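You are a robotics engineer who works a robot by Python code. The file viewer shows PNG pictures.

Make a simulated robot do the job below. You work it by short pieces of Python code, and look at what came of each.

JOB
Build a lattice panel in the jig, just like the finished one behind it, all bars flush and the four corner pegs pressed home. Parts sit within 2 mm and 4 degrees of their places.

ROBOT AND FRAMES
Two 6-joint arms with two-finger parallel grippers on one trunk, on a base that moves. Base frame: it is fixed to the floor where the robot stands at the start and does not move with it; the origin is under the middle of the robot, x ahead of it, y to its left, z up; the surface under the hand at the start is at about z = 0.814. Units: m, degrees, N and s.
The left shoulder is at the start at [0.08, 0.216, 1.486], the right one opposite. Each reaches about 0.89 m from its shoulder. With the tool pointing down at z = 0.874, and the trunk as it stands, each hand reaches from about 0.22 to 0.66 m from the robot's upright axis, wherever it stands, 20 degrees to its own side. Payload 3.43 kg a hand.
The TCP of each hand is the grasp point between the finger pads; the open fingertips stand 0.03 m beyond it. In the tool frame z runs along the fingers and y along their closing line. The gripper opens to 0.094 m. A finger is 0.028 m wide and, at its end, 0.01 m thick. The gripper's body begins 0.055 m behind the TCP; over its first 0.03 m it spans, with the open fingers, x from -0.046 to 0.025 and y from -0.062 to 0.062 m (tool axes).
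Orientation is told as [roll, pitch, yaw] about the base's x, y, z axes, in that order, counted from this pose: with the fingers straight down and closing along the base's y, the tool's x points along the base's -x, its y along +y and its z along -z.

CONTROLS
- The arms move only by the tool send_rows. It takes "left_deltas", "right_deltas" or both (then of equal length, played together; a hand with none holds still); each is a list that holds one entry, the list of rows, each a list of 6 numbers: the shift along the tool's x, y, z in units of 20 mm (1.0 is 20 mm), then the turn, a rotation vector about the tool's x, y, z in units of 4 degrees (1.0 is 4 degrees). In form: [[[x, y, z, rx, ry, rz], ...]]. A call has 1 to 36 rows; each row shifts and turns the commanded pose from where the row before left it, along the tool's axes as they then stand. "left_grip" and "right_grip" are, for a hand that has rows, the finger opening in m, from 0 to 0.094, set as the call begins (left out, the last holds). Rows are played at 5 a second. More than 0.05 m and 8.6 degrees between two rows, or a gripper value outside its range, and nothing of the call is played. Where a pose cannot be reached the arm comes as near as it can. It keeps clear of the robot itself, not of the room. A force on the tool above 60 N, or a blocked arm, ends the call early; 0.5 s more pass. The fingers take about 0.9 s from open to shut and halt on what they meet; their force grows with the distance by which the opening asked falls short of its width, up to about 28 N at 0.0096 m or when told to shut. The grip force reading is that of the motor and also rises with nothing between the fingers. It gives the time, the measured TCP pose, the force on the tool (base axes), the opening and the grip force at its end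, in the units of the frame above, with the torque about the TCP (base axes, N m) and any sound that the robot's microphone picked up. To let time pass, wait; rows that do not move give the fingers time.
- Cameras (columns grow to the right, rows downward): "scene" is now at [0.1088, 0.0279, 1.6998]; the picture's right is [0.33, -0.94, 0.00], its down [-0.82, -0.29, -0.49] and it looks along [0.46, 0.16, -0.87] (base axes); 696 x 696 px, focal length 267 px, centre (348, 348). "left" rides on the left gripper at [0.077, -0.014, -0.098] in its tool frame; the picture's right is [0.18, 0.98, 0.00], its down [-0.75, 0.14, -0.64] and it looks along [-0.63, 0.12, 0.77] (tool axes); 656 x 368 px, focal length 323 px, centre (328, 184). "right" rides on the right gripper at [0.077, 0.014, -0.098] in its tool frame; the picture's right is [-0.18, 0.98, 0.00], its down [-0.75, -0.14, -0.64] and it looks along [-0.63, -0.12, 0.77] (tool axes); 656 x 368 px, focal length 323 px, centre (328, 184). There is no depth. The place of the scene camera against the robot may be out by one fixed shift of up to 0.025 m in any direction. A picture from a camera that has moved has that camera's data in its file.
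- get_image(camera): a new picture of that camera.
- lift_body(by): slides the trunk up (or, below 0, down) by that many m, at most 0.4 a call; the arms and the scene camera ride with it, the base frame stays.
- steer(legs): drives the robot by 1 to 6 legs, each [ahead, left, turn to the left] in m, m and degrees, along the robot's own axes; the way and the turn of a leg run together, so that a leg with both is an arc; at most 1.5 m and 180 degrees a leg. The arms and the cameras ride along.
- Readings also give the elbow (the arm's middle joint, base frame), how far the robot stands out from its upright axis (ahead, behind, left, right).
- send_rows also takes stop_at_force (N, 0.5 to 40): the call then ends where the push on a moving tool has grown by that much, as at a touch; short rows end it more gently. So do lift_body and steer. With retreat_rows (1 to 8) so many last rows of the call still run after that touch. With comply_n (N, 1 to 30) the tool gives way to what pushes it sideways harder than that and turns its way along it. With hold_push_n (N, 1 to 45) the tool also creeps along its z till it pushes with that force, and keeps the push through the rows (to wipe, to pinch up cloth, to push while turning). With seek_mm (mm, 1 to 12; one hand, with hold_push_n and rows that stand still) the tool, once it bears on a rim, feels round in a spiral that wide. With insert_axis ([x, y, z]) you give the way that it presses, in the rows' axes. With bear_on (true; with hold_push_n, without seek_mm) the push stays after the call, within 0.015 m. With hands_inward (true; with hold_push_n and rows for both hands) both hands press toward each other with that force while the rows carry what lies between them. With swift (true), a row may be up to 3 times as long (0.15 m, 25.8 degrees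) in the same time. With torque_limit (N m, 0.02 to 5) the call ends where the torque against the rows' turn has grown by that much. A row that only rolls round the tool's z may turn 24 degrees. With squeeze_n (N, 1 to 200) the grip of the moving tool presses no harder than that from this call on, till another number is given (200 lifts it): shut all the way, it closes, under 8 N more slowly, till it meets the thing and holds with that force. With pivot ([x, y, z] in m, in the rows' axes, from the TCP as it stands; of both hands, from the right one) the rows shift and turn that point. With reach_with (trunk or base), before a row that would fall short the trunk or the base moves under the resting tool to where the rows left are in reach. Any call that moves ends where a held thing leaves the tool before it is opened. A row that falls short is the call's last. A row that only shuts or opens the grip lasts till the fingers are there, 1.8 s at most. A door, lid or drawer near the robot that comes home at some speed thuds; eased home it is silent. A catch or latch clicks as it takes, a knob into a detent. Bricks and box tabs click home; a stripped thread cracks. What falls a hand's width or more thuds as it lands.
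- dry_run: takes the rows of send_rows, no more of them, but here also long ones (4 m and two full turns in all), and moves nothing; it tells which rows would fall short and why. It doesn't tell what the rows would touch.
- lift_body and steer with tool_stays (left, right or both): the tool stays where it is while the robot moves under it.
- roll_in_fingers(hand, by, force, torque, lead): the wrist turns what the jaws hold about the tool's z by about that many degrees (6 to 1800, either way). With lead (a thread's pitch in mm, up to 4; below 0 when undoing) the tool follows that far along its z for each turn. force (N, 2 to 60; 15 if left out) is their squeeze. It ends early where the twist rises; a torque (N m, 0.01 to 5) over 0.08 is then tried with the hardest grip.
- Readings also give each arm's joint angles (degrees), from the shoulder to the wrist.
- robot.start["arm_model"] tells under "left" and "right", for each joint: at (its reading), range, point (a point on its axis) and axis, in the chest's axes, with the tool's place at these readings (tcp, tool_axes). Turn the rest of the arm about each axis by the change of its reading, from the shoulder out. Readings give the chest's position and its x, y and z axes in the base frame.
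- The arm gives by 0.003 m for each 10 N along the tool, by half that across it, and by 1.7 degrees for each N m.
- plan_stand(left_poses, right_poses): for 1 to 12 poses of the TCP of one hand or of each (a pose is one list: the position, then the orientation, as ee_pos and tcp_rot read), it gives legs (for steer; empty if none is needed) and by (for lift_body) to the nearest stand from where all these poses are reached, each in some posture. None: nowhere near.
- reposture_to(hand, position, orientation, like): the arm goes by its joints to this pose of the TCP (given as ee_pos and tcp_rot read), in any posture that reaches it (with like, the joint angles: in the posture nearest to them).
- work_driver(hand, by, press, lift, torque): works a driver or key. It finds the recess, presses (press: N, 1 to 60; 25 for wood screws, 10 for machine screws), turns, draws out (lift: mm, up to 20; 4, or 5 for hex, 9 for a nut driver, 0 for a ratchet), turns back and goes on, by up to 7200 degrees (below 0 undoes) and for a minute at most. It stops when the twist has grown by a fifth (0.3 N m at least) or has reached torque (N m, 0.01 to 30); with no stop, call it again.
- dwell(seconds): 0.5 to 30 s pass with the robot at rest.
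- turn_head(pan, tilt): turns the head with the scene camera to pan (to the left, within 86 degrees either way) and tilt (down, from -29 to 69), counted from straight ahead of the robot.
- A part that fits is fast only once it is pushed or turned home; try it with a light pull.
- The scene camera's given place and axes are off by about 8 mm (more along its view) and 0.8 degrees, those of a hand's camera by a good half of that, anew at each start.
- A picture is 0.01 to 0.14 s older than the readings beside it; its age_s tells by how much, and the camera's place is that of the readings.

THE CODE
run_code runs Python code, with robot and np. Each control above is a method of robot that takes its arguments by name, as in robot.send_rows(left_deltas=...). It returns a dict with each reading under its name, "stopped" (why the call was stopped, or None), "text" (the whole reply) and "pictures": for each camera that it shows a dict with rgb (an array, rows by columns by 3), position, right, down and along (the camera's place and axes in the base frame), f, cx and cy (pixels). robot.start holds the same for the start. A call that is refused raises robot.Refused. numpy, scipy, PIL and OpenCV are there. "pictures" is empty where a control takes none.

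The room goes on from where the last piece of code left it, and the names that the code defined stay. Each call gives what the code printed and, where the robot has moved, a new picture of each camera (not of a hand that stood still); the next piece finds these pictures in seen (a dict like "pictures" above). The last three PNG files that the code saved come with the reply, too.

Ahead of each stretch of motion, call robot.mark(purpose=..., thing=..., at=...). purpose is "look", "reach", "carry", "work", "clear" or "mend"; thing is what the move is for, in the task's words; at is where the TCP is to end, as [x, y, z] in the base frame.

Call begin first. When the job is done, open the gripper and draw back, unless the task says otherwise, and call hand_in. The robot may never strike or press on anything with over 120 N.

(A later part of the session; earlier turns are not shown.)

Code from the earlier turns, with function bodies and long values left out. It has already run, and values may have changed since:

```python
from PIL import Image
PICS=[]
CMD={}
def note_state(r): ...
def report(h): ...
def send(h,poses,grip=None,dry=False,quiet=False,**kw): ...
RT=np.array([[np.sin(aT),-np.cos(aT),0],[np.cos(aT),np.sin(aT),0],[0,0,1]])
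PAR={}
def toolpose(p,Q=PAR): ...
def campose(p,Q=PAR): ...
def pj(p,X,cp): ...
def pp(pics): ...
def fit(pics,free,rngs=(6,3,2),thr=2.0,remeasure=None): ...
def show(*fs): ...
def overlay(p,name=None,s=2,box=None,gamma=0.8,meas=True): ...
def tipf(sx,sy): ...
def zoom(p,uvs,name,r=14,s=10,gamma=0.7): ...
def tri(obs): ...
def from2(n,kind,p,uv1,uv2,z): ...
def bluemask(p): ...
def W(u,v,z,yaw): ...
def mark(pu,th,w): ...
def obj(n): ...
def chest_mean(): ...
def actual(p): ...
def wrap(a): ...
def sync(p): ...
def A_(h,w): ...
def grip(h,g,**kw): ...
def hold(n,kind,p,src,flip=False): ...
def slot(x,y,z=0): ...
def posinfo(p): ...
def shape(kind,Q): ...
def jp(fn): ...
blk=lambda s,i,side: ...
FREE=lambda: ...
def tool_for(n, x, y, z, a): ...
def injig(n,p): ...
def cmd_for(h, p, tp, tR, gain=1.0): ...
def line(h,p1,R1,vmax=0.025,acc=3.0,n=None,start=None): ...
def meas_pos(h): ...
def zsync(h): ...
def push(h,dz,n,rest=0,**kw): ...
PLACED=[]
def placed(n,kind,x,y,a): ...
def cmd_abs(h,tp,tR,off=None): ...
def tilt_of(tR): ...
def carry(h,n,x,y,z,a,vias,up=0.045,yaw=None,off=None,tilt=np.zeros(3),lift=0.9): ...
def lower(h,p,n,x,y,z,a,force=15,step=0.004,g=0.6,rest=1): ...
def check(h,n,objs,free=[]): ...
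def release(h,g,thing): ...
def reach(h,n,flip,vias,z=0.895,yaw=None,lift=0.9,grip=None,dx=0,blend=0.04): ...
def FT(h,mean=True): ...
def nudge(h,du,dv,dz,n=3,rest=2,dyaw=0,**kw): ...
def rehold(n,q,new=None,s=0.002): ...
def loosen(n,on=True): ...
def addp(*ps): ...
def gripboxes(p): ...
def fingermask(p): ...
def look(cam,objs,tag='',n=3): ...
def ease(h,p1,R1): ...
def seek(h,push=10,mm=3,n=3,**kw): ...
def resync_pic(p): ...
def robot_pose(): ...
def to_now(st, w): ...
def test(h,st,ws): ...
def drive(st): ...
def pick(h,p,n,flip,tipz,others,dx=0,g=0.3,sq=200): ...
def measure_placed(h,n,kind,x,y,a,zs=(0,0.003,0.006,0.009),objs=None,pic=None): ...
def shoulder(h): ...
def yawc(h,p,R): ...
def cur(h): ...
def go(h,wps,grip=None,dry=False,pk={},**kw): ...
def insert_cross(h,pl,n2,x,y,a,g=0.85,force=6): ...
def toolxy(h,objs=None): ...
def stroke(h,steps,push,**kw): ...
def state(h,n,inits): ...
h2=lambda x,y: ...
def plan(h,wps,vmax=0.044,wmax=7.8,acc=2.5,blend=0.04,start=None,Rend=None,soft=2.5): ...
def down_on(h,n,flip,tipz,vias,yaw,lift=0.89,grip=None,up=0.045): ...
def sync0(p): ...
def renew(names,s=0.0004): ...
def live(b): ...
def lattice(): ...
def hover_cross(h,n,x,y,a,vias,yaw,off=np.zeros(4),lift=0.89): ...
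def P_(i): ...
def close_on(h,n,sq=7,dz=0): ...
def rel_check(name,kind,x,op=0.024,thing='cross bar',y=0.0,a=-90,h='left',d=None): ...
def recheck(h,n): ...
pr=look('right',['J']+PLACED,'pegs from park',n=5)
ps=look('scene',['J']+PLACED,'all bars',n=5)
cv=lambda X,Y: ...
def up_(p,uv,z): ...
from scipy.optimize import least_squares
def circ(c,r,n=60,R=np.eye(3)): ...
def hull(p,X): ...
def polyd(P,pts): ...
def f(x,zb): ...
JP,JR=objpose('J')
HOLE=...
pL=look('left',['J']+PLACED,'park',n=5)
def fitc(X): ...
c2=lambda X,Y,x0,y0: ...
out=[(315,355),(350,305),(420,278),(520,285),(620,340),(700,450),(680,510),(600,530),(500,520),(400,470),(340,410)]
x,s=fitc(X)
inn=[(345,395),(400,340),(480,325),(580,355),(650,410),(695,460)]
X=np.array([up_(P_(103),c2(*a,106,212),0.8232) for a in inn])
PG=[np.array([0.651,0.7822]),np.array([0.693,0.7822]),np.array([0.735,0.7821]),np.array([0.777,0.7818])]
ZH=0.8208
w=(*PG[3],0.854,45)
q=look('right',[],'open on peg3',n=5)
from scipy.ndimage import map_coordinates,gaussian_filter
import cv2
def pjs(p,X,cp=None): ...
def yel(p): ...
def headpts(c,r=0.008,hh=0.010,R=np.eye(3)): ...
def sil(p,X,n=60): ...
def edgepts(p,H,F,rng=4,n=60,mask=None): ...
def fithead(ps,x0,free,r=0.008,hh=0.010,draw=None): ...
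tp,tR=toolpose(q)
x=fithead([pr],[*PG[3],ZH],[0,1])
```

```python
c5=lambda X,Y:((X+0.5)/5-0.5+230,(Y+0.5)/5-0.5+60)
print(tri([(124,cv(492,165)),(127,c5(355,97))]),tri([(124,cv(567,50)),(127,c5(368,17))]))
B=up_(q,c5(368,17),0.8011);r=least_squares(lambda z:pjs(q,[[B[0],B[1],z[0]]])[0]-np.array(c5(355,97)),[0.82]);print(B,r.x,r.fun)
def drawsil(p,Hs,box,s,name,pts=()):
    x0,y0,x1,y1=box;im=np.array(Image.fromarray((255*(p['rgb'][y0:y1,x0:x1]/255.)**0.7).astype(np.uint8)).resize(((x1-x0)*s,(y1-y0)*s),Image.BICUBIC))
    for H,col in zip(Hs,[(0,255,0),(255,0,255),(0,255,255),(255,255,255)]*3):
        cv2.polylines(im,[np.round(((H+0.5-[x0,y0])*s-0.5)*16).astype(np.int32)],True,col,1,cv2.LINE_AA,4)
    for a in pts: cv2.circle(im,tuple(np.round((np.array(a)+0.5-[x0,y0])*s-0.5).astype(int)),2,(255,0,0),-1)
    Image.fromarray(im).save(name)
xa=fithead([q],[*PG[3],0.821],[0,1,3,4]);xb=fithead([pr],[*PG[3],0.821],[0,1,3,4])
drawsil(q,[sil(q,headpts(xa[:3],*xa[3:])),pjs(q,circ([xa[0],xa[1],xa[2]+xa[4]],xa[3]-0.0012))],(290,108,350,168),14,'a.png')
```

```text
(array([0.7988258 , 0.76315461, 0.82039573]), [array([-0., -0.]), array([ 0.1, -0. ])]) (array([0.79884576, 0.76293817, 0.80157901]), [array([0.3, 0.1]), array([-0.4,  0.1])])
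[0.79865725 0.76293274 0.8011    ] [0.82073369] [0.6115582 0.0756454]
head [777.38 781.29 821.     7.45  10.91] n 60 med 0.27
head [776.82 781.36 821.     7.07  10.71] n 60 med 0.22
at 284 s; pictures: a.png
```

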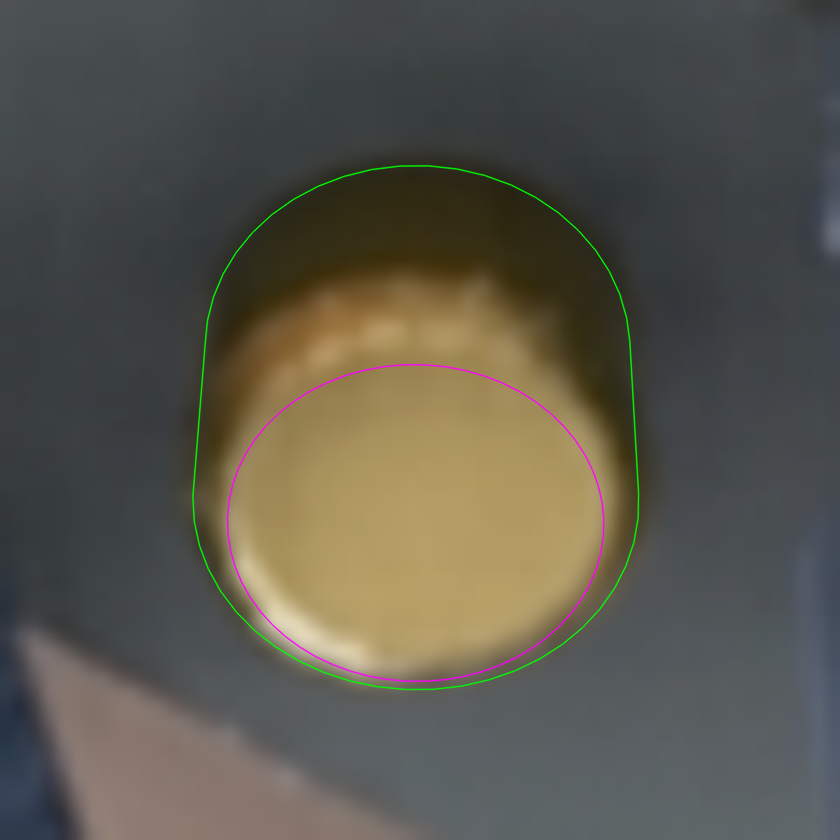

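```python
def grip_shift(h,d,sq,n=6):
    c,R=CMD[h];p=(c+RT.T@(np.array(d)*1e-3),R);return send(h,[p]*n,grip=0.0,squeeze_n=sq)
r=grip_shift('right',(0.7,-0.3,-2.7),10);print(FT('right'))
qg=look('right',[],'grip peg3',n=5);posinfo(qg);print(actual(qg))
Image.fromarray(qg['rgb'][60:260,230:430]).resize((1000,1000),Image.BICUBIC).save('a.png')
```

```text
right t=286.3 cmd uvz [0.7777 0.7815 0.8513] yaw 45.00 | ee-cmd [0.8 0.2 0.8] fk-cmd [0.3 1.5 2.6] rot [ 0.1  -0.09 -0.07] F [-1.0, 0.1, -0.6] T [0.03, 0.01, -0.02] w 0.0149 8.4 q [14.2, 19.1, 0.0, 78.1, 0.1, -97.1, -61.9] chest [0.3707, -0.3254, 1.3861] stop: None
(array([-0.02289036,  0.02785734,  0.01      ]), array([-0.00084707,  0.03161143, -0.02      ]))
128 cam-cmd [-0.3  1.3  2.7] ee-cmd [0.8 0.2 0.8] fk-cmd [0.3 1.5 2.6] rot [ 0.1   0.   -0.04] 0.046
[ 0.77710199  0.78205196  0.85339078 44.96360111]
at 286 s; pictures: scene, right, a.png
```

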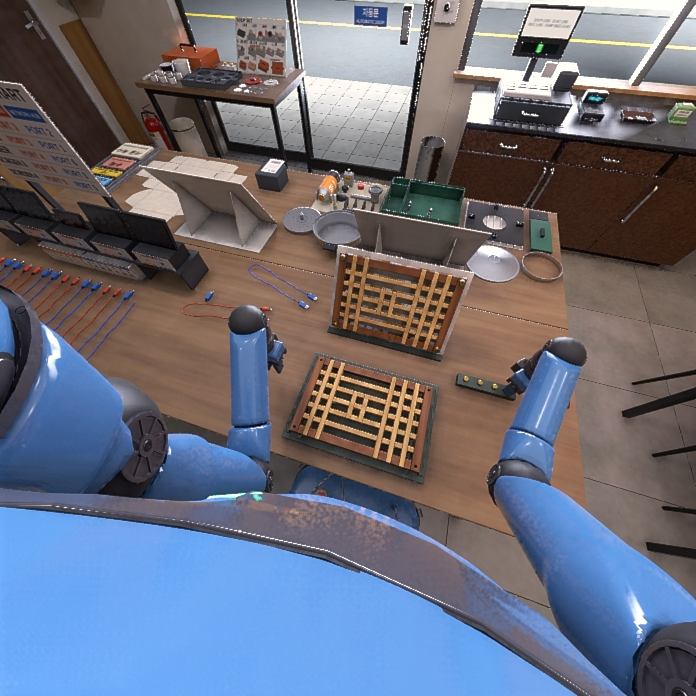

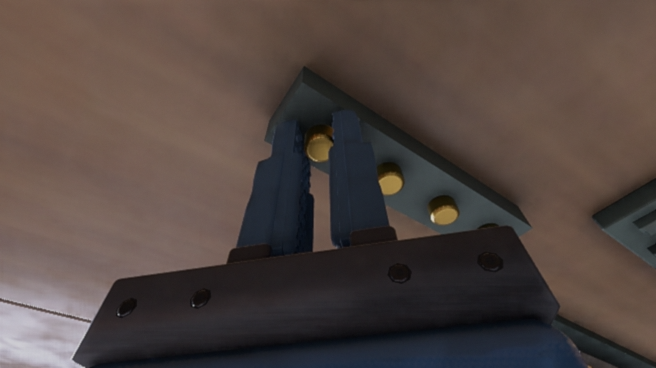

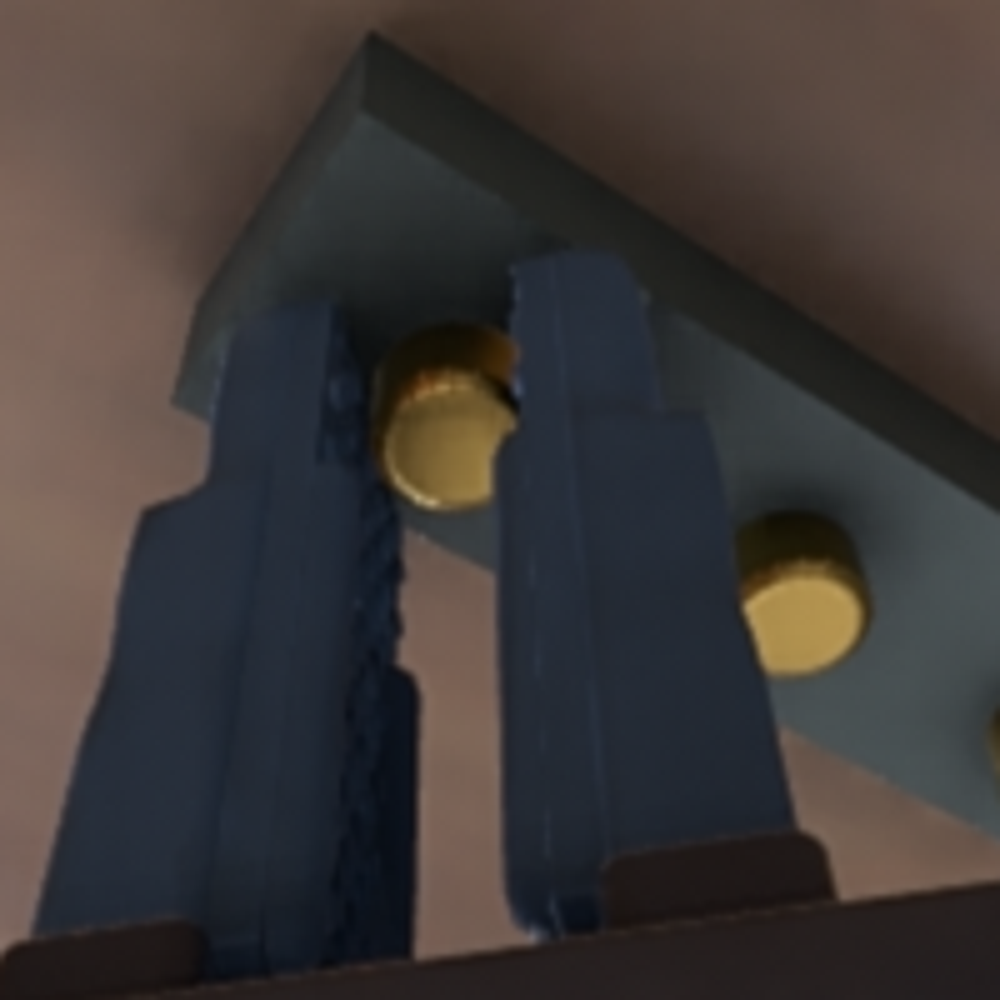

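```python
def carry_peg(h,key,yaw,off,pin=(0.0005,0),zh=0.8925,vias=[]):
    c=cur(h);a=np.radians(yaw);tx=np.array([np.sin(a),-np.cos(a)]);ty=np.array([-np.cos(a),-np.sin(a)])   # tool x, y in the table frame
    t=HOLE[key][:2]-tx*pin[0]-ty*pin[1]-np.array(off[:2]);w=(t[0],t[1],zh-off[2],yaw);mark('carry','corner peg',(t[0],t[1],0.867))
    go(h,[(c[0],c[1],0.906,c[3])]+vias+[(t[0],t[1],0.906,yaw),w],pk=dict(blend=[0.022]+[0.05]*len(vias)+[0.03]))
    q=look(h,['J']+PLACED,'peg over '+key,n=5);posinfo(q);fit([q],pp([q]),rngs=(4,3,2));show(*pp([q]));sync0(q);return q
print(np.round(toolpose(qg)[1],3))
ph=carry_peg('right','FR',45,(-0.0006,0.0003,0.0012))
Image.fromarray((255*(ph['rgb'][60:180,260:380]/255.)**0.7).astype(np.uint8)).resize((1080,1080),Image.BICUBIC).save('a.png')
```

```text
[[ 0.707 -0.708 -0.002]
 [-0.708 -0.707  0.   ]
 [-0.001  0.001 -1.   ]]
right t=289.9 cmd uvz [0.548  0.7118 0.8913] yaw 45.00 | ee-cmd [1.7 0.3 0.8] fk-cmd [0.2 0.8 0.5] rot [ 0.08  0.05 -0.05] F [0.4, -0.7, -1.4] T [0.02, 0.0, 0.02] w 0.0149 8.6 q [-16.1, 7.0, 0.0, 101.5, 0.1, -108.5, -31.6] chest [0.3706, -0.3253, 1.3861] stop: None
129 cam-cmd [0.4 1.3 0.7] ee-cmd [1.7 0.3 0.8] fk-cmd [0.2 0.8 0.5] rot [ 0.14  0.06 -0.17] 0.032
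fit n=1650 med|r|=0.21 [(129, 0.21)]
p129.tx=0.49(0.04) p129.rx=0.06(0.03) p129.ty=0.18(0.04) p129.ry=0.05(0.02) p129.tz=-1.20(0.08) p129.rz=0.13(0.01)
actual-cmd (u,v,z,yaw) [ 0.31  0.95 -0.61 -0.05]
at 290 s; pictures: scene, right, a.png
```

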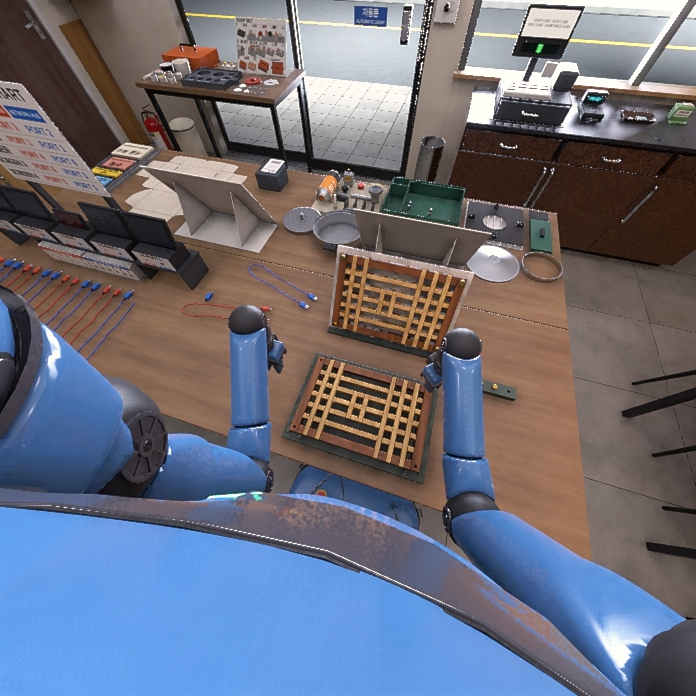

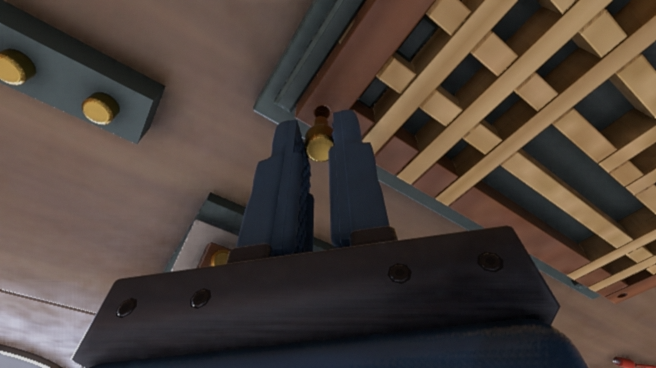

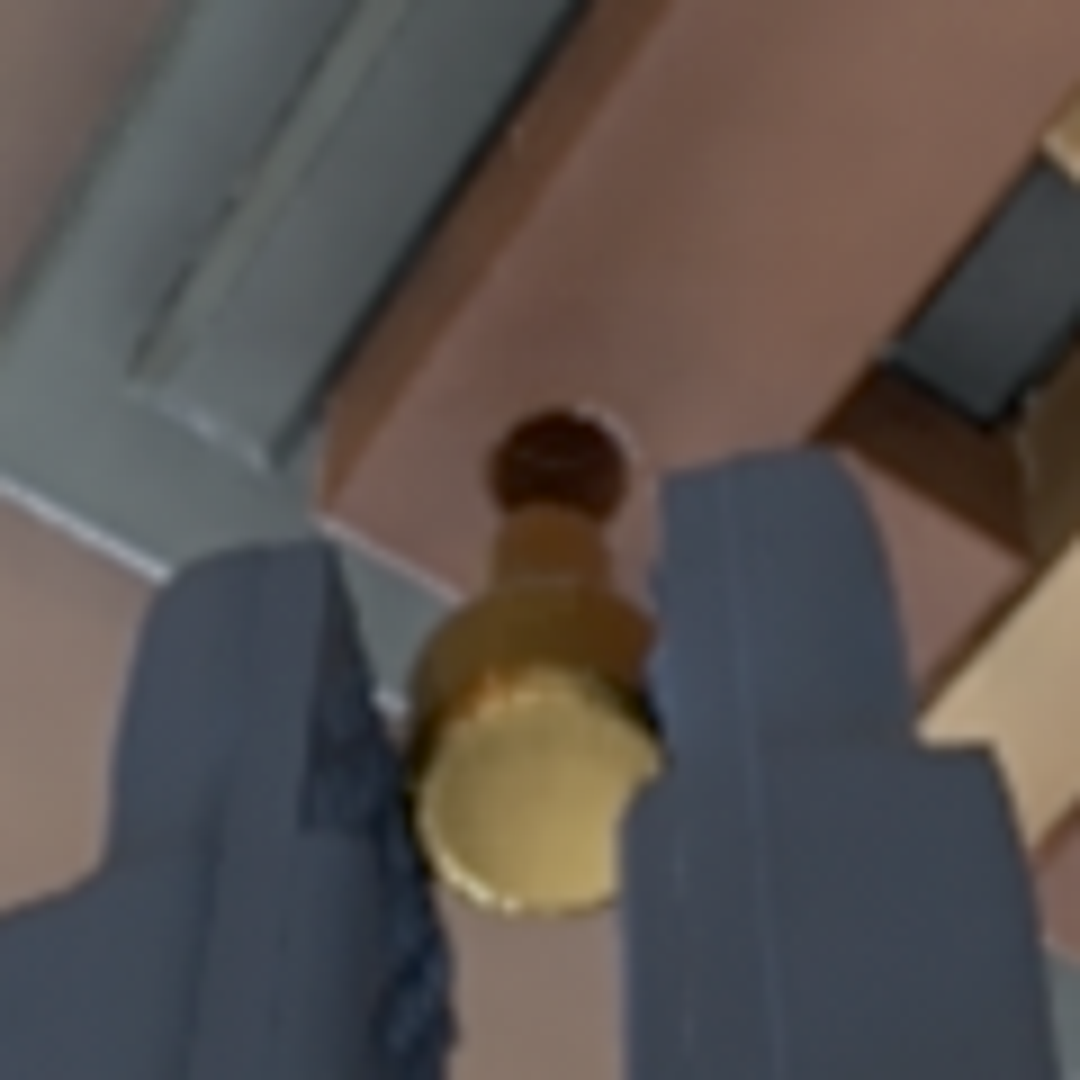

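```python
def pegdraw(p,pin,key,L=0.018,rs=0.0032,hc=None,name='a.png',r=0.0076,hh=0.0102):
    tp,tR=toolpose(p);b=tp+tR@np.array(pin);Ru=tR@np.diag([1,-1,-1])
    sh=np.concatenate([circ(b,rs,32,Ru),circ(b-Ru[:,2]*(L-0.001),rs,32,Ru),circ(b-Ru[:,2]*L,rs-0.001,32,Ru)])
    hc=HOLE[key] if hc is None else hc
    drawsil(p,[sil(p,headpts(b,r,hh,Ru)),sil(p,sh),pjs(p,circ(hc,0.0048)),pjs(p,circ(hc-[0,0,0.0015],0.0033))],(285,95,355,170),13,name)
    tip=b-Ru[:,2]*L;print('hole - peg tip (u,v,z mm)',np.round((hc-tip)*1e3,2));return hc-tip
c9=lambda X,Y:((X+0.5)/9-0.5+260,(Y+0.5)/9-0.5+60)
out=[(490,470),(500,430),(530,405),(570,397),(610,410),(636,445),(632,485),(615,513),(503,505)]
X=np.array([up_(ph,c9(*a),0.8344) for a in out]);x,s=fitc(X);print(x,s,HOLE['FR'])
hFR=np.array([*x[:2],0.8344])
d=pegdraw(ph,(0.0005,0.0,0.0329),'FR',hc=hFR)
```

```text
[0.54821735 0.71114238 0.00448139] 6.657193027637022e-05 [0.54780004 0.71176814 0.83440622]
hole - peg tip (u,v,z mm) [-0.31 -1.32 -5.39]
at 290 s; pictures: a.png
```

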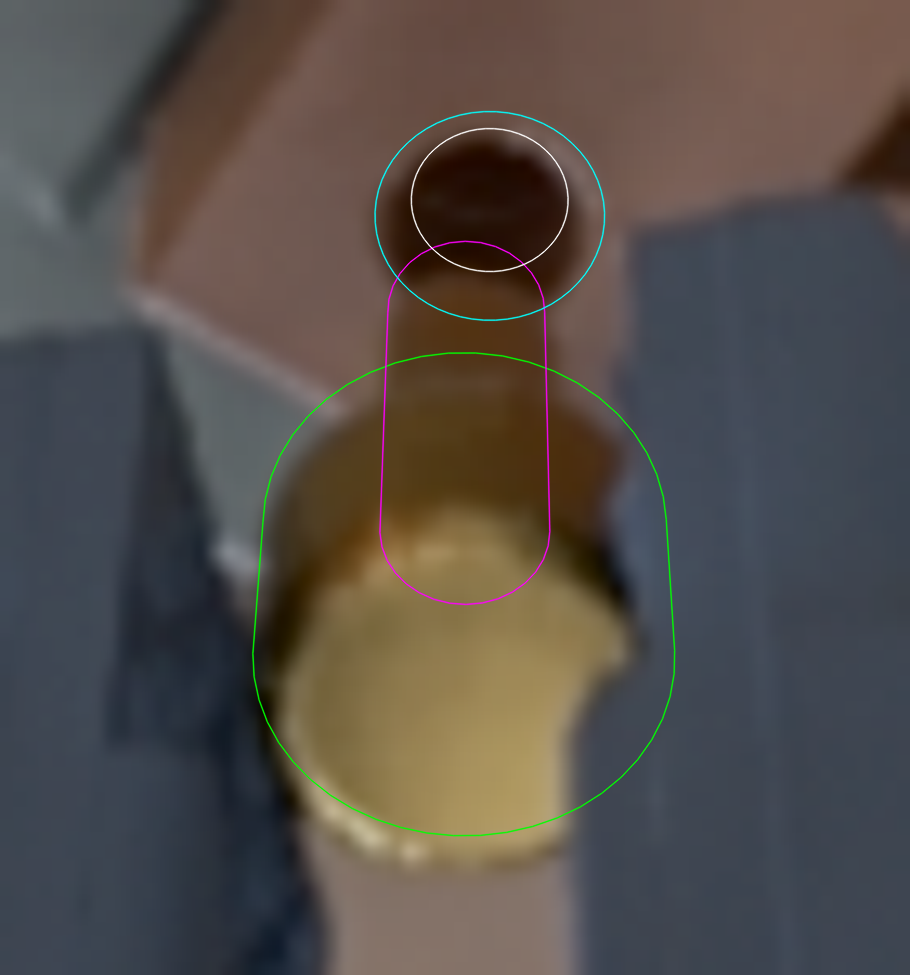

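```python
def lower_peg(h,d,z,force=8,step=0.003):
    c0,R=CMD[h];c=c0+RT.T@np.array([d[0]*1e-3,d[1]*1e-3,0]);c[2]=z;k=max(2,int(np.ceil(abs(z-c0[2])/step)));ps=[]
    for i in range(1,k+1):
        s=min(1,i/1.2);x=c0+(c-c0)*s;f=i/k;x[2]=c0[2]+(z-c0[2])*(f*f*(3-2*f)*0.5+0.5*f);ps.append((x,R))
    r=send(h,ps+[ps[-1]],stop_at_force=force)
    if r['stopped']: zsync(h)
    print('F,T',*[np.round(v,2) for v in FT(h)]);return r
def peglook(h,tag,name='a.png'):
    q=look(h,['J']+PLACED,tag,n=5);posinfo(q);fit([q],pp([q]),rngs=(3,2));sync0(q);print('TCP over lattice top %.2f'%((toolpose(q)[0][2]-0.8344)*1e3))
    Image.fromarray((255*(q['rgb'][70:190,260:380]/255.)**0.7).astype(np.uint8)).resize((1080,1080),Image.BICUBIC).save(name);return q
r=lower_peg('right',(0.05,-1.45),0.8683)
q=peglook('right','peg in FR')
```

```text
right t=291.8 cmd uvz [0.5481 0.7104 0.8683] yaw 45.00 | ee-cmd [0.6 0.6 3.1] fk-cmd [ 1.4 -0.5  3.8] rot [ 0.31 -0.19 -0.03] F [0.7, 2.1, 4.8] T [0.08, -0.04, -0.01] w 0.0149 8.4 q [-16.1, 6.2, 0.0, 98.9, 0.2, -104.8, -31.6] chest [0.3708, -0.3271, 1.386] stop: None
F,T [-1.81  1.28  4.8 ] [ 0.06  0.06 -0.01]
130 cam-cmd [0.7 0.7 4.1] ee-cmd [0.6 0.6 3.1] fk-cmd [ 1.4 -0.5  3.8] rot [ 0.36 -0.17 -0.09] 0.041
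fit n=1622 med|r|=0.24 [(130, 0.24)]
actual-cmd (u,v,z,yaw) [-0.21  1.14  2.61  0.  ]
TCP over lattice top 36.51
at 292 s; pictures: scene, right, a.png
```

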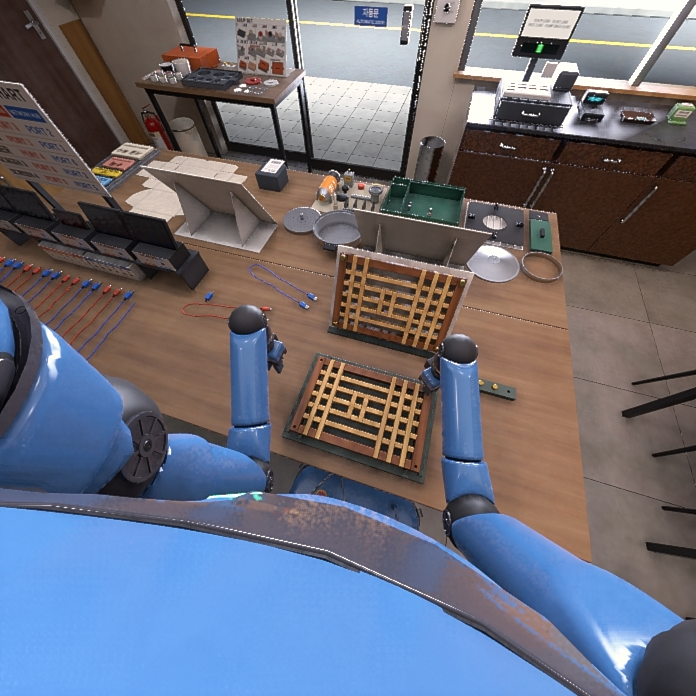

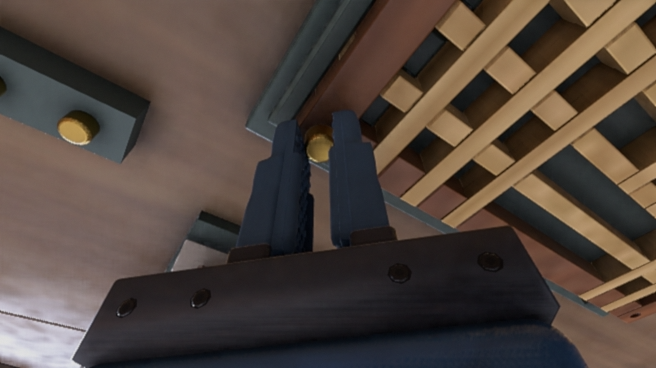

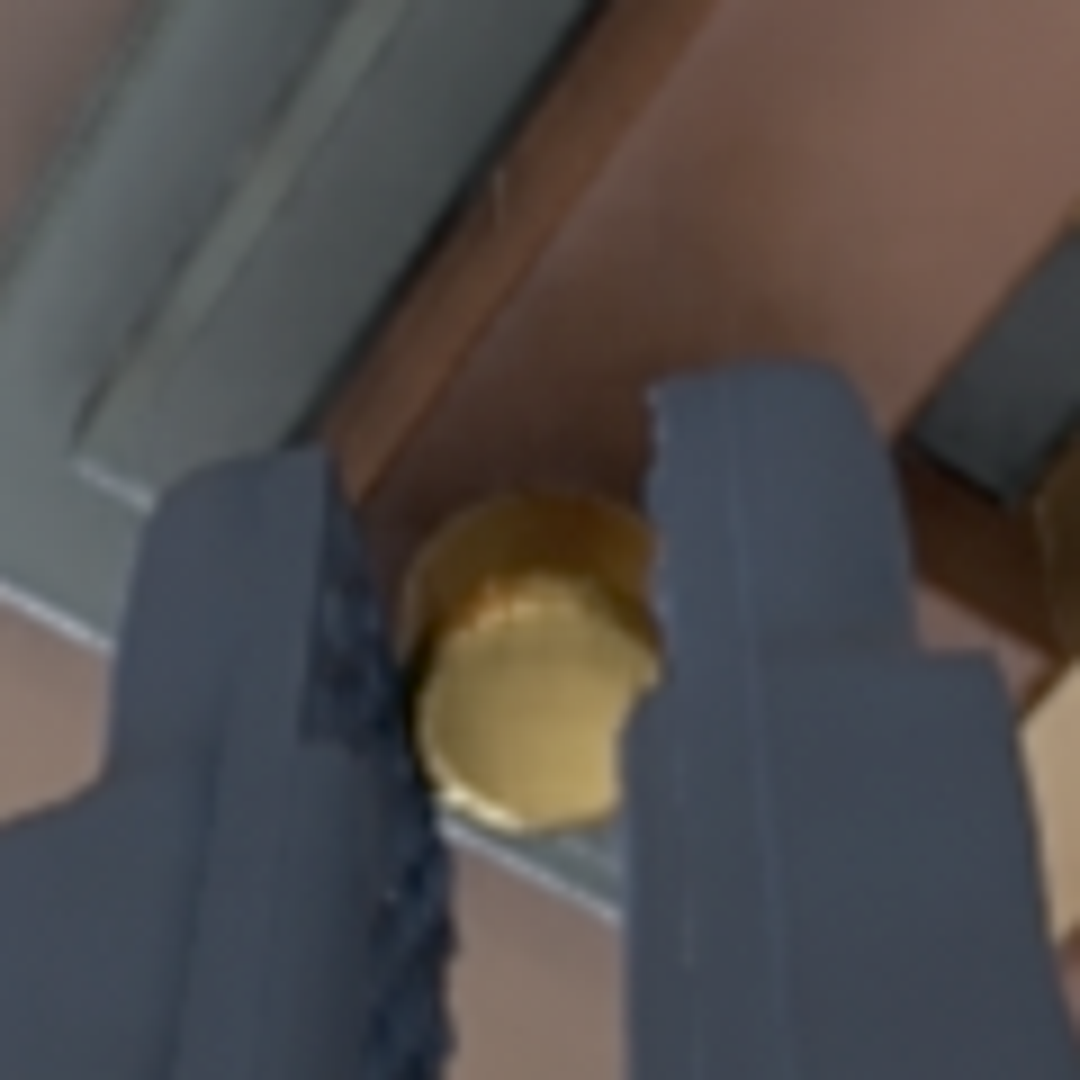

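```python
c=cur('right');mark('work','corner peg',(c[0],c[1],0.8665))
r=robot.send_rows(right_deltas=[[[0.]*6]*5],hold_push_n=22,squeeze_n=200,right_grip=0.0);note_state(r);report('right');print(r['text'][:r['text'].find('time:')][:600],'|',r['text'][r['text'].find('head pan'):][25:600]);print(FT('right'))
q=peglook('right','peg pressed FR')
```

```text
right t=293.1 cmd uvz [0.5481 0.7104 0.8683] yaw 45.00 | ee-cmd [ 0.3  0.2 -4.4] fk-cmd [-0.6 -0.2 -4. ] rot [ 0.05  0.03 -0.07] F [0.9, -1.6, 18.7] T [-0.12, 0.17, 0.02] w 0.0145 28.4 q [-16.1, 6.3, 0.0, 97.2, 0.1, -103.6, -31.6] chest [0.3676, -0.3268, 1.3863] stop: None
 | .8]
heard: snap
stops so far: 1
(array([ 0.34724447,  0.14533162, 11.91      ]), array([-0.19754257, -0.06539826,  0.02      ]))
131 cam-cmd [-0.1  1.3 -3.4] ee-cmd [ 0.3  0.2 -4.4] fk-cmd [-0.6 -0.2 -4. ] rot [ 0.07 -0.04 -0.05] 0.02
fit n=1624 med|r|=0.27 [(131, 0.27)]
actual-cmd (u,v,z,yaw) [-0.04  1.23 -4.72 -0.02]
TCP over lattice top 29.18
at 293 s; pictures: scene, right, a.png
```

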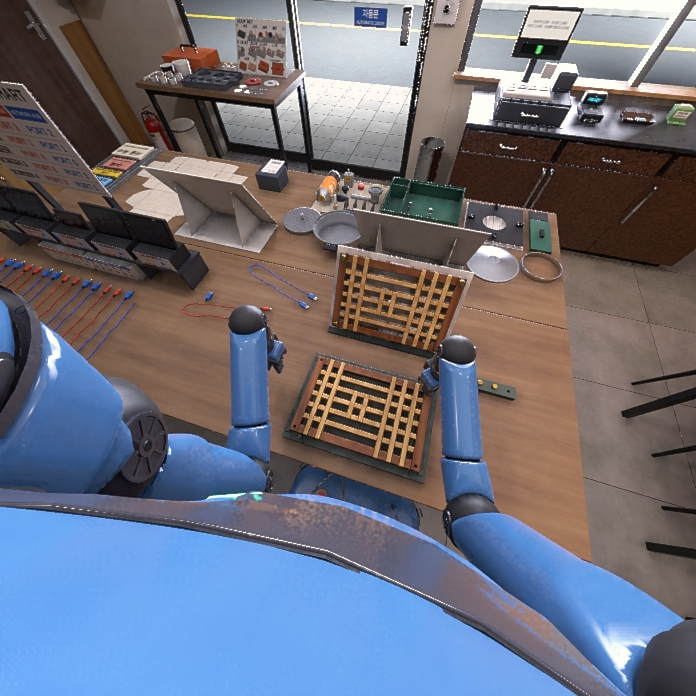

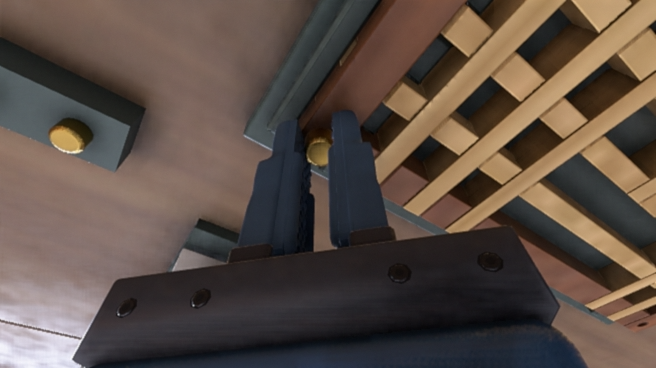

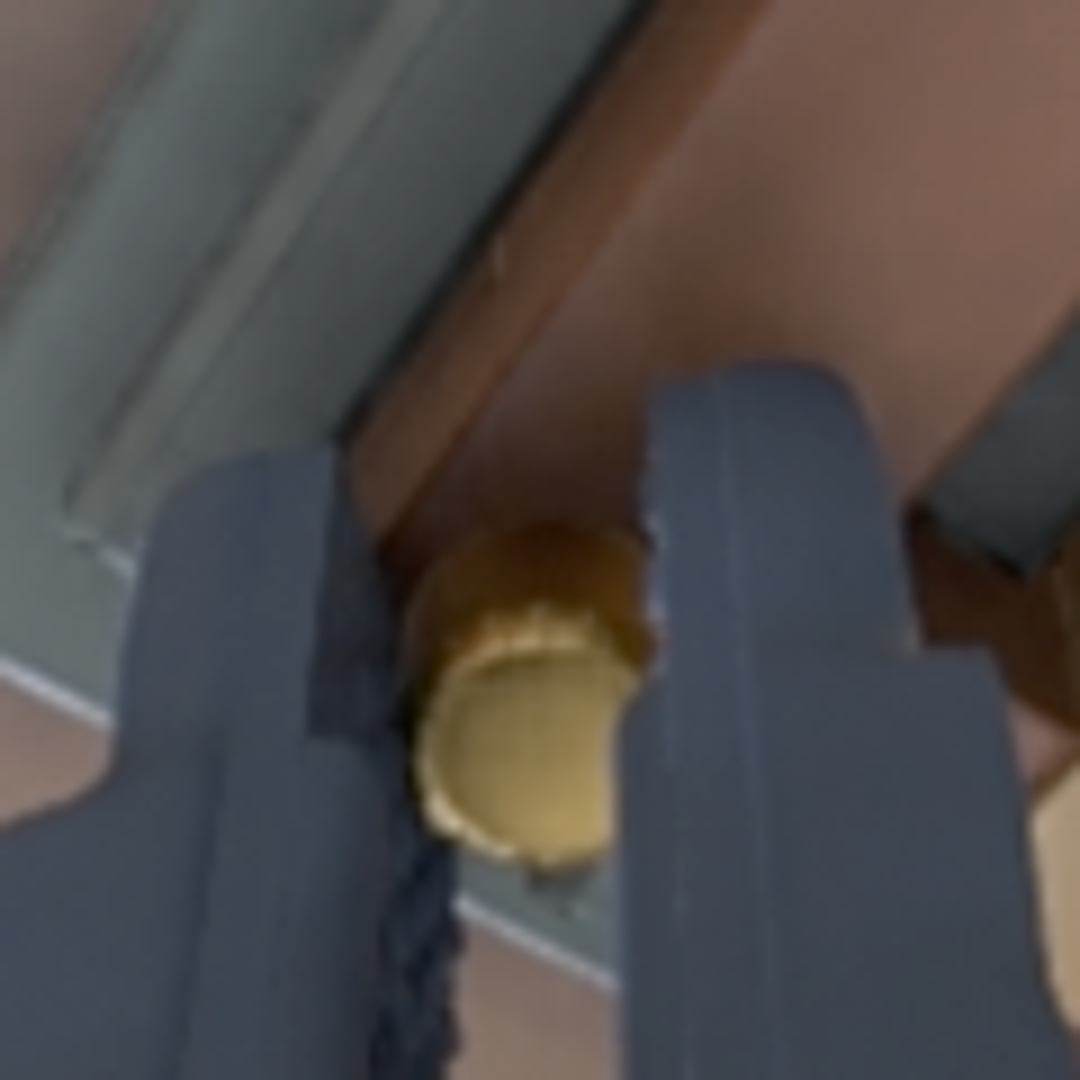

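```python
zsync('right')
for z in (0.8344,0.8364):
    drawsil(q,[sil(q,headpts([*hFR[:2],z],0.0075,0.0102))],(290,110,355,175),14,'a.png' if z<0.835 else 'b.png')
print(actual(q),hFR, [PAR['p131.'+k] for k in ('tx','ty','tz')])
```

```text
[ 0.54805771  0.71160096  0.8635803  44.98085038] [0.54821735 0.71114238 0.8344    ] [np.float64(0.0003429815053527363), np.float64(0.0011015106790400965), np.float64(-0.0007092830804312891)]
at 293 s; pictures: a.png, b.png
```

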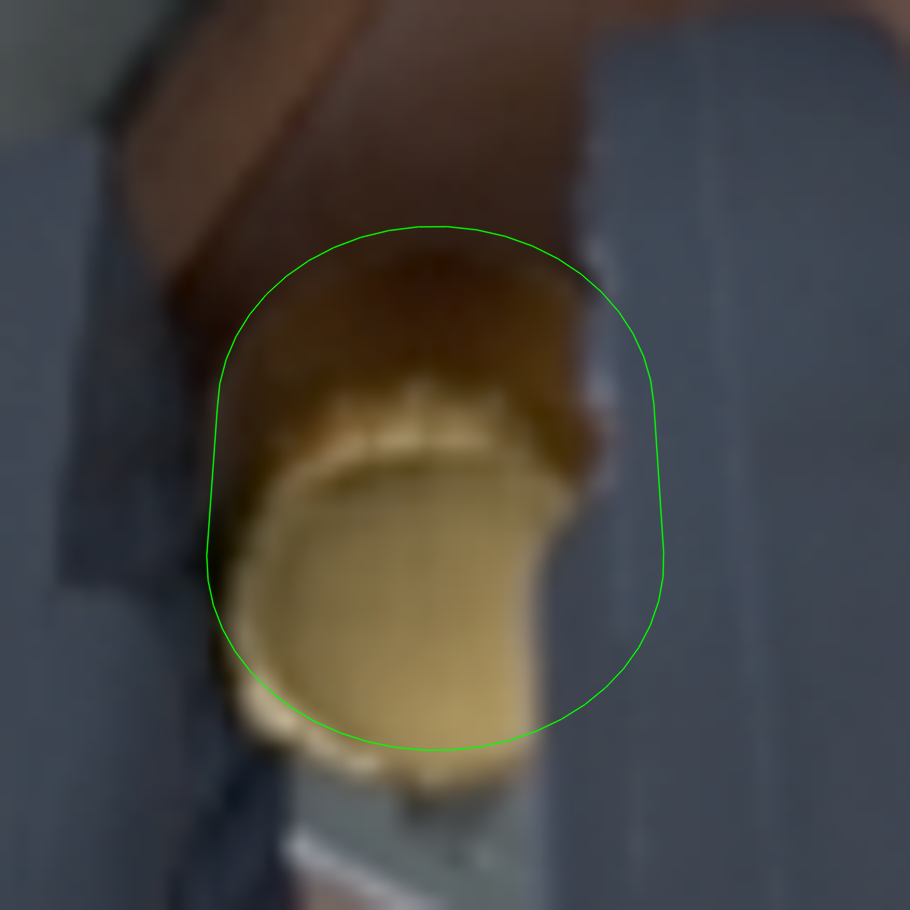

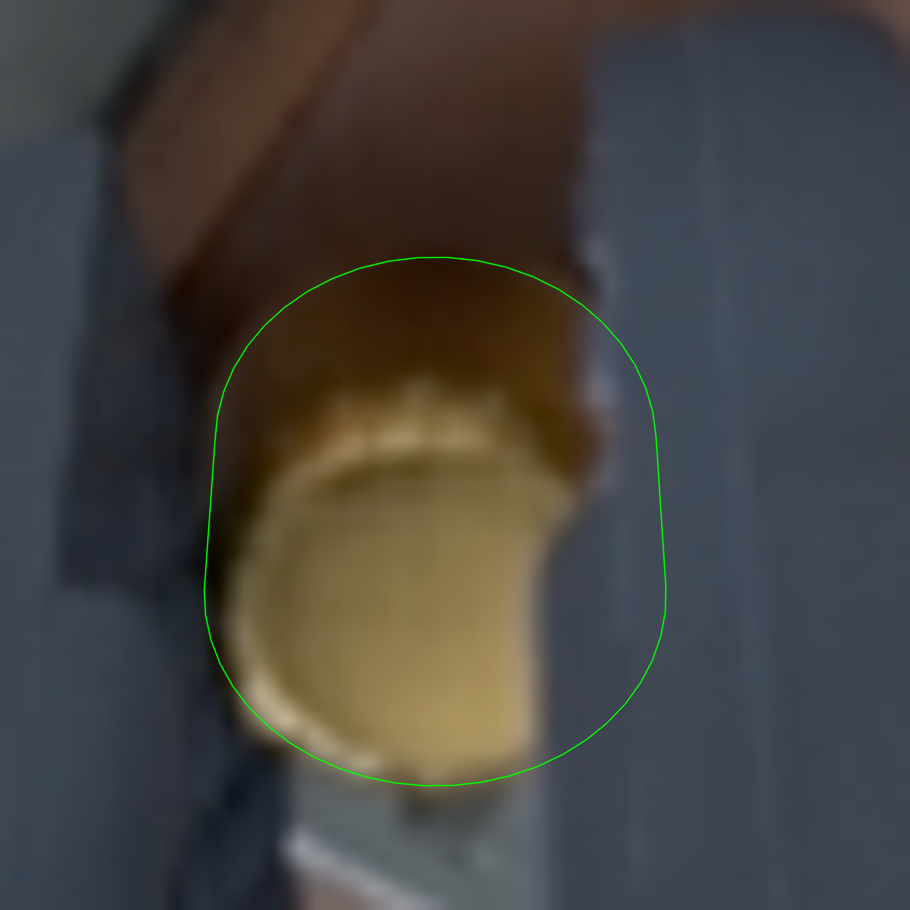

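```python
release('right',0.03,'corner peg');report('right')
q=peglook('right','peg FR free')
```

```text
right t=294.6 cmd uvz [0.5481 0.7104 0.8642] yaw 45.00 | ee-cmd [ 1.8 -0.4  0.2] fk-cmd [1.5 0.7 0.1] rot [-0.04  0.44 -0.04] F [-0.2, 0.9, 1.1] T [-0.01, -0.05, 0.04] w 0.0297 0.1 q [-16.1, 6.5, 0.0, 97.2, 0.2, -104.1, -31.6] chest [0.3708, -0.3261, 1.3857] stop: None
132 cam-cmd [1.6 0.6 0.5] ee-cmd [ 1.8 -0.4  0.2] fk-cmd [1.5 0.7 0.1] rot [-0.02  0.35 -0.07] 0.037
fit n=1584 med|r|=0.22 [(132, 0.22)]
actual-cmd (u,v,z,yaw) [ 0.16  1.8  -0.31 -0.03]
TCP over lattice top 29.45
at 295 s; pictures: scene, right, a.png
```

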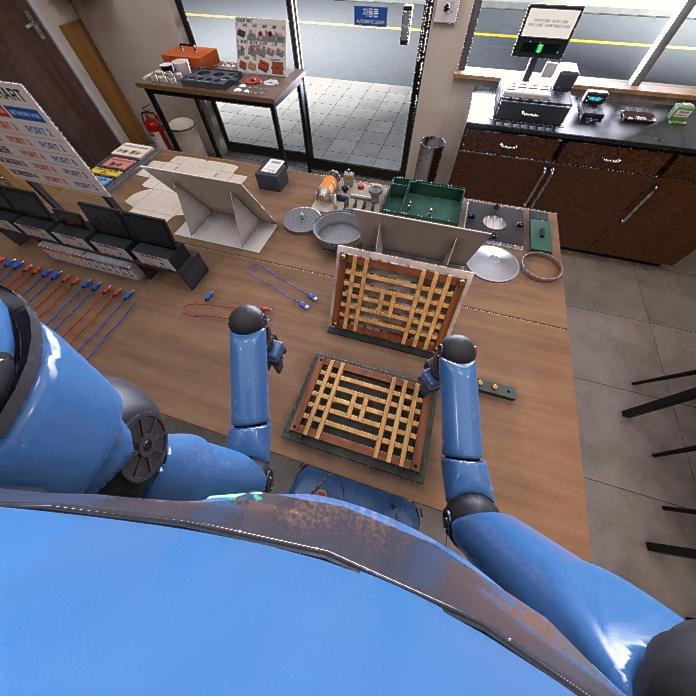

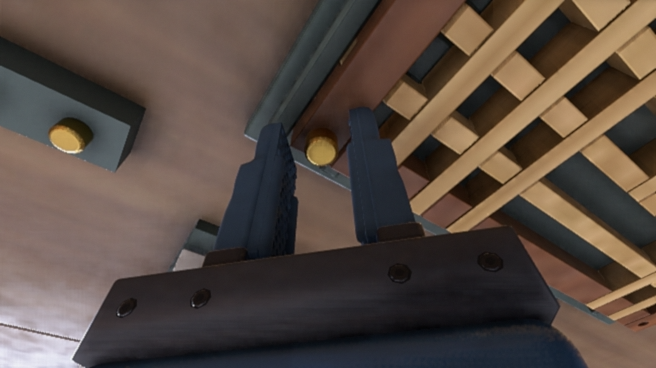

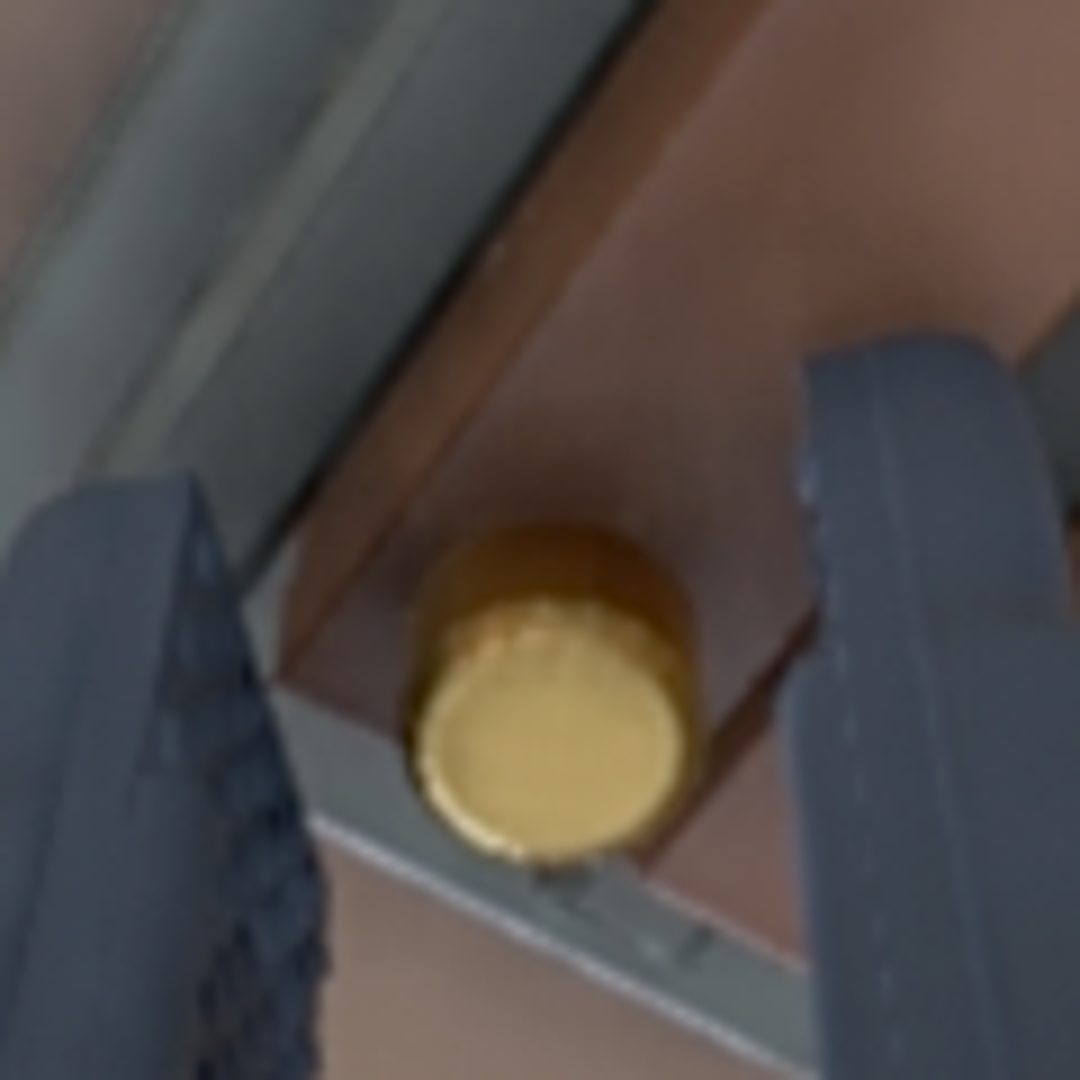

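```python
c9b=lambda X,Y:((X+0.5)/9-0.5+260,(Y+0.5)/9-0.5+70)
k0=up_(ph,c9(318,518),0.8344);k1=up_(q,c9b(275,680),0.8344);print(k0,k1,'hole-corner',hFR-k0)
qFR=q
h1=k1+(hFR-k0)
x=fithead([q],h1,[0,1,3,4],r=0.0075);print('if home, head-corner',x[:3]-k1)
x=fithead([q],h1,[2,3,4],r=0.0075)
drawsil(q,[sil(q,headpts(x[:3],*x[3:])),sil(q,headpts(h1,*x[3:]))],(285,110,355,180),13,'a.png')
```

```text
[0.55882952 0.72234142 0.8344    ] [0.55900172 0.72250671 0.8344    ] hole-corner [-0.01061217 -0.01119904  0.        ]
head [547.66 712.35 834.4    7.49  11.73] n 60 med 0.24
if home, head-corner [-0.01133812 -0.0101524   0.        ]
head [548.39 711.31 836.49   7.39  11.43] n 60 med 0.24
at 295 s; pictures: a.png
```

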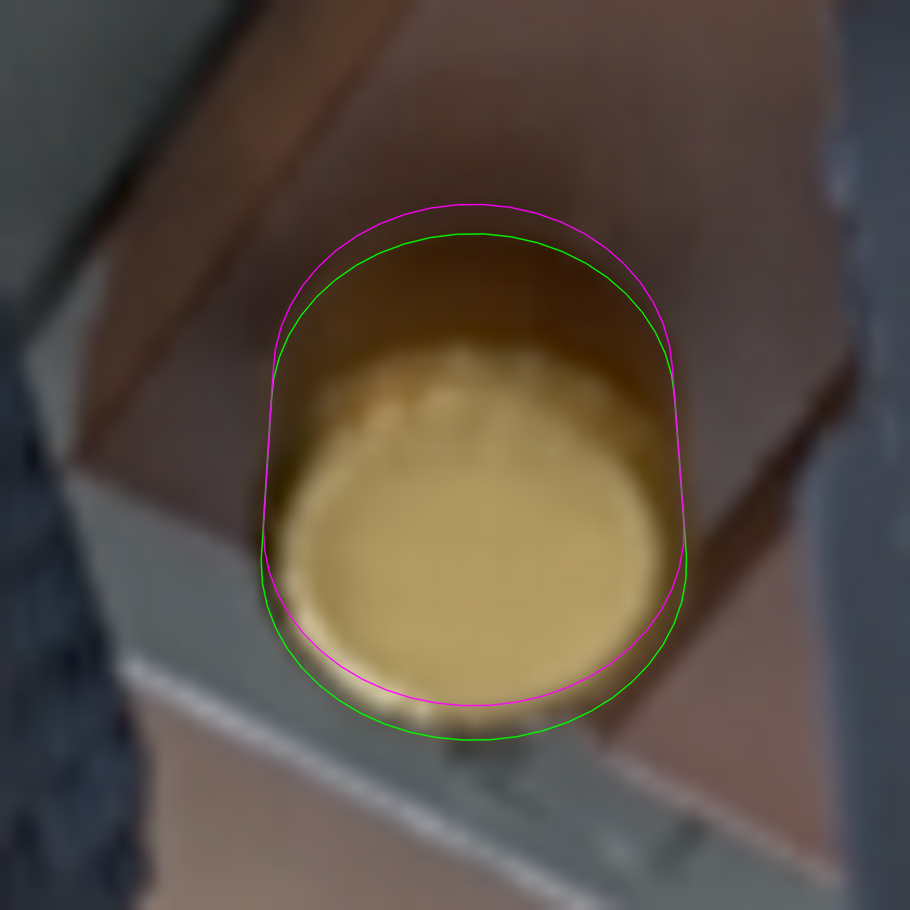

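```python
c4=lambda X,Y:((X+0.5)/4-0.5+265,(Y+0.5)/4-0.5+225)
for a in ((688,497),(281,394)):
    X=up_(ps,c4(*a),0.832);print(X)
    res=[]
    for p in (PICS if isinstance(PICS,list) else PICS.values()):
        if p['cam']=='scene' or 'g' not in p: continue
        try: c,R=campose(p)
        except Exception: continue
        d=(X-c)@R
        if d[2]<0.02: continue
        u,v=pjs(p,[X])[0]
        lim=(250+(u-65)*0.1) if p['cam']=='left' else (280-(u-115)*0.135)
        if 10<u<646 and 10<v<358 and (v<lim or u<40 or u>590): res.append((round(np.linalg.norm(d),3),p['id'],p['cam'],int(u),int(v)))
    print(sorted(res)[:12])
```

```text
[0.5533414  0.85826941 0.832     ]
[(np.float64(0.232), 65, 'right', 283, 254), (np.float64(0.273), 129, 'right', 214, 249), (np.float64(0.406), 121, 'left', 36, 343), (np.float64(0.406), 122, 'left', 36, 343), (np.float64(0.406), 123, 'left', 35, 344), (np.float64(0.48), 19, 'left', 640, 306)]
[0.20820479 0.8615716  0.832     ]
[(np.float64(0.304), 36, 'left', 635, 233), (np.float64(0.43), 15, 'left', 23, 227), (np.float64(0.484), 1, 'right', 496, 221), (np.float64(0.485), 12, 'left', 82, 166), (np.float64(0.635), 2, 'left', 62, 247)]
at 295 s; pictures: none, as the robot has not moved
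```

```python
def cropg(p,u,v,r,s):
    u=min(max(u,r),656-r);v=min(max(v,r),368-r)
    return np.array(Image.fromarray((255*(p['rgb'][v-r:v+r,u-r:u+r]/255.)**0.7).astype(np.uint8)).resize((2*r*s,2*r*s),Image.BICUBIC))
ims=[cropg(P_(i),u,v,25,9) for i,u,v in ((65,283,250),(129,214,249),(36,635,233),(15,23,227),(12,82,166),(121,36,343))]
Image.fromarray(np.vstack([np.hstack(ims[:3]),np.hstack(ims[3:])])).save('a.png')
```

```text
at 295 s; pictures: a.png
```

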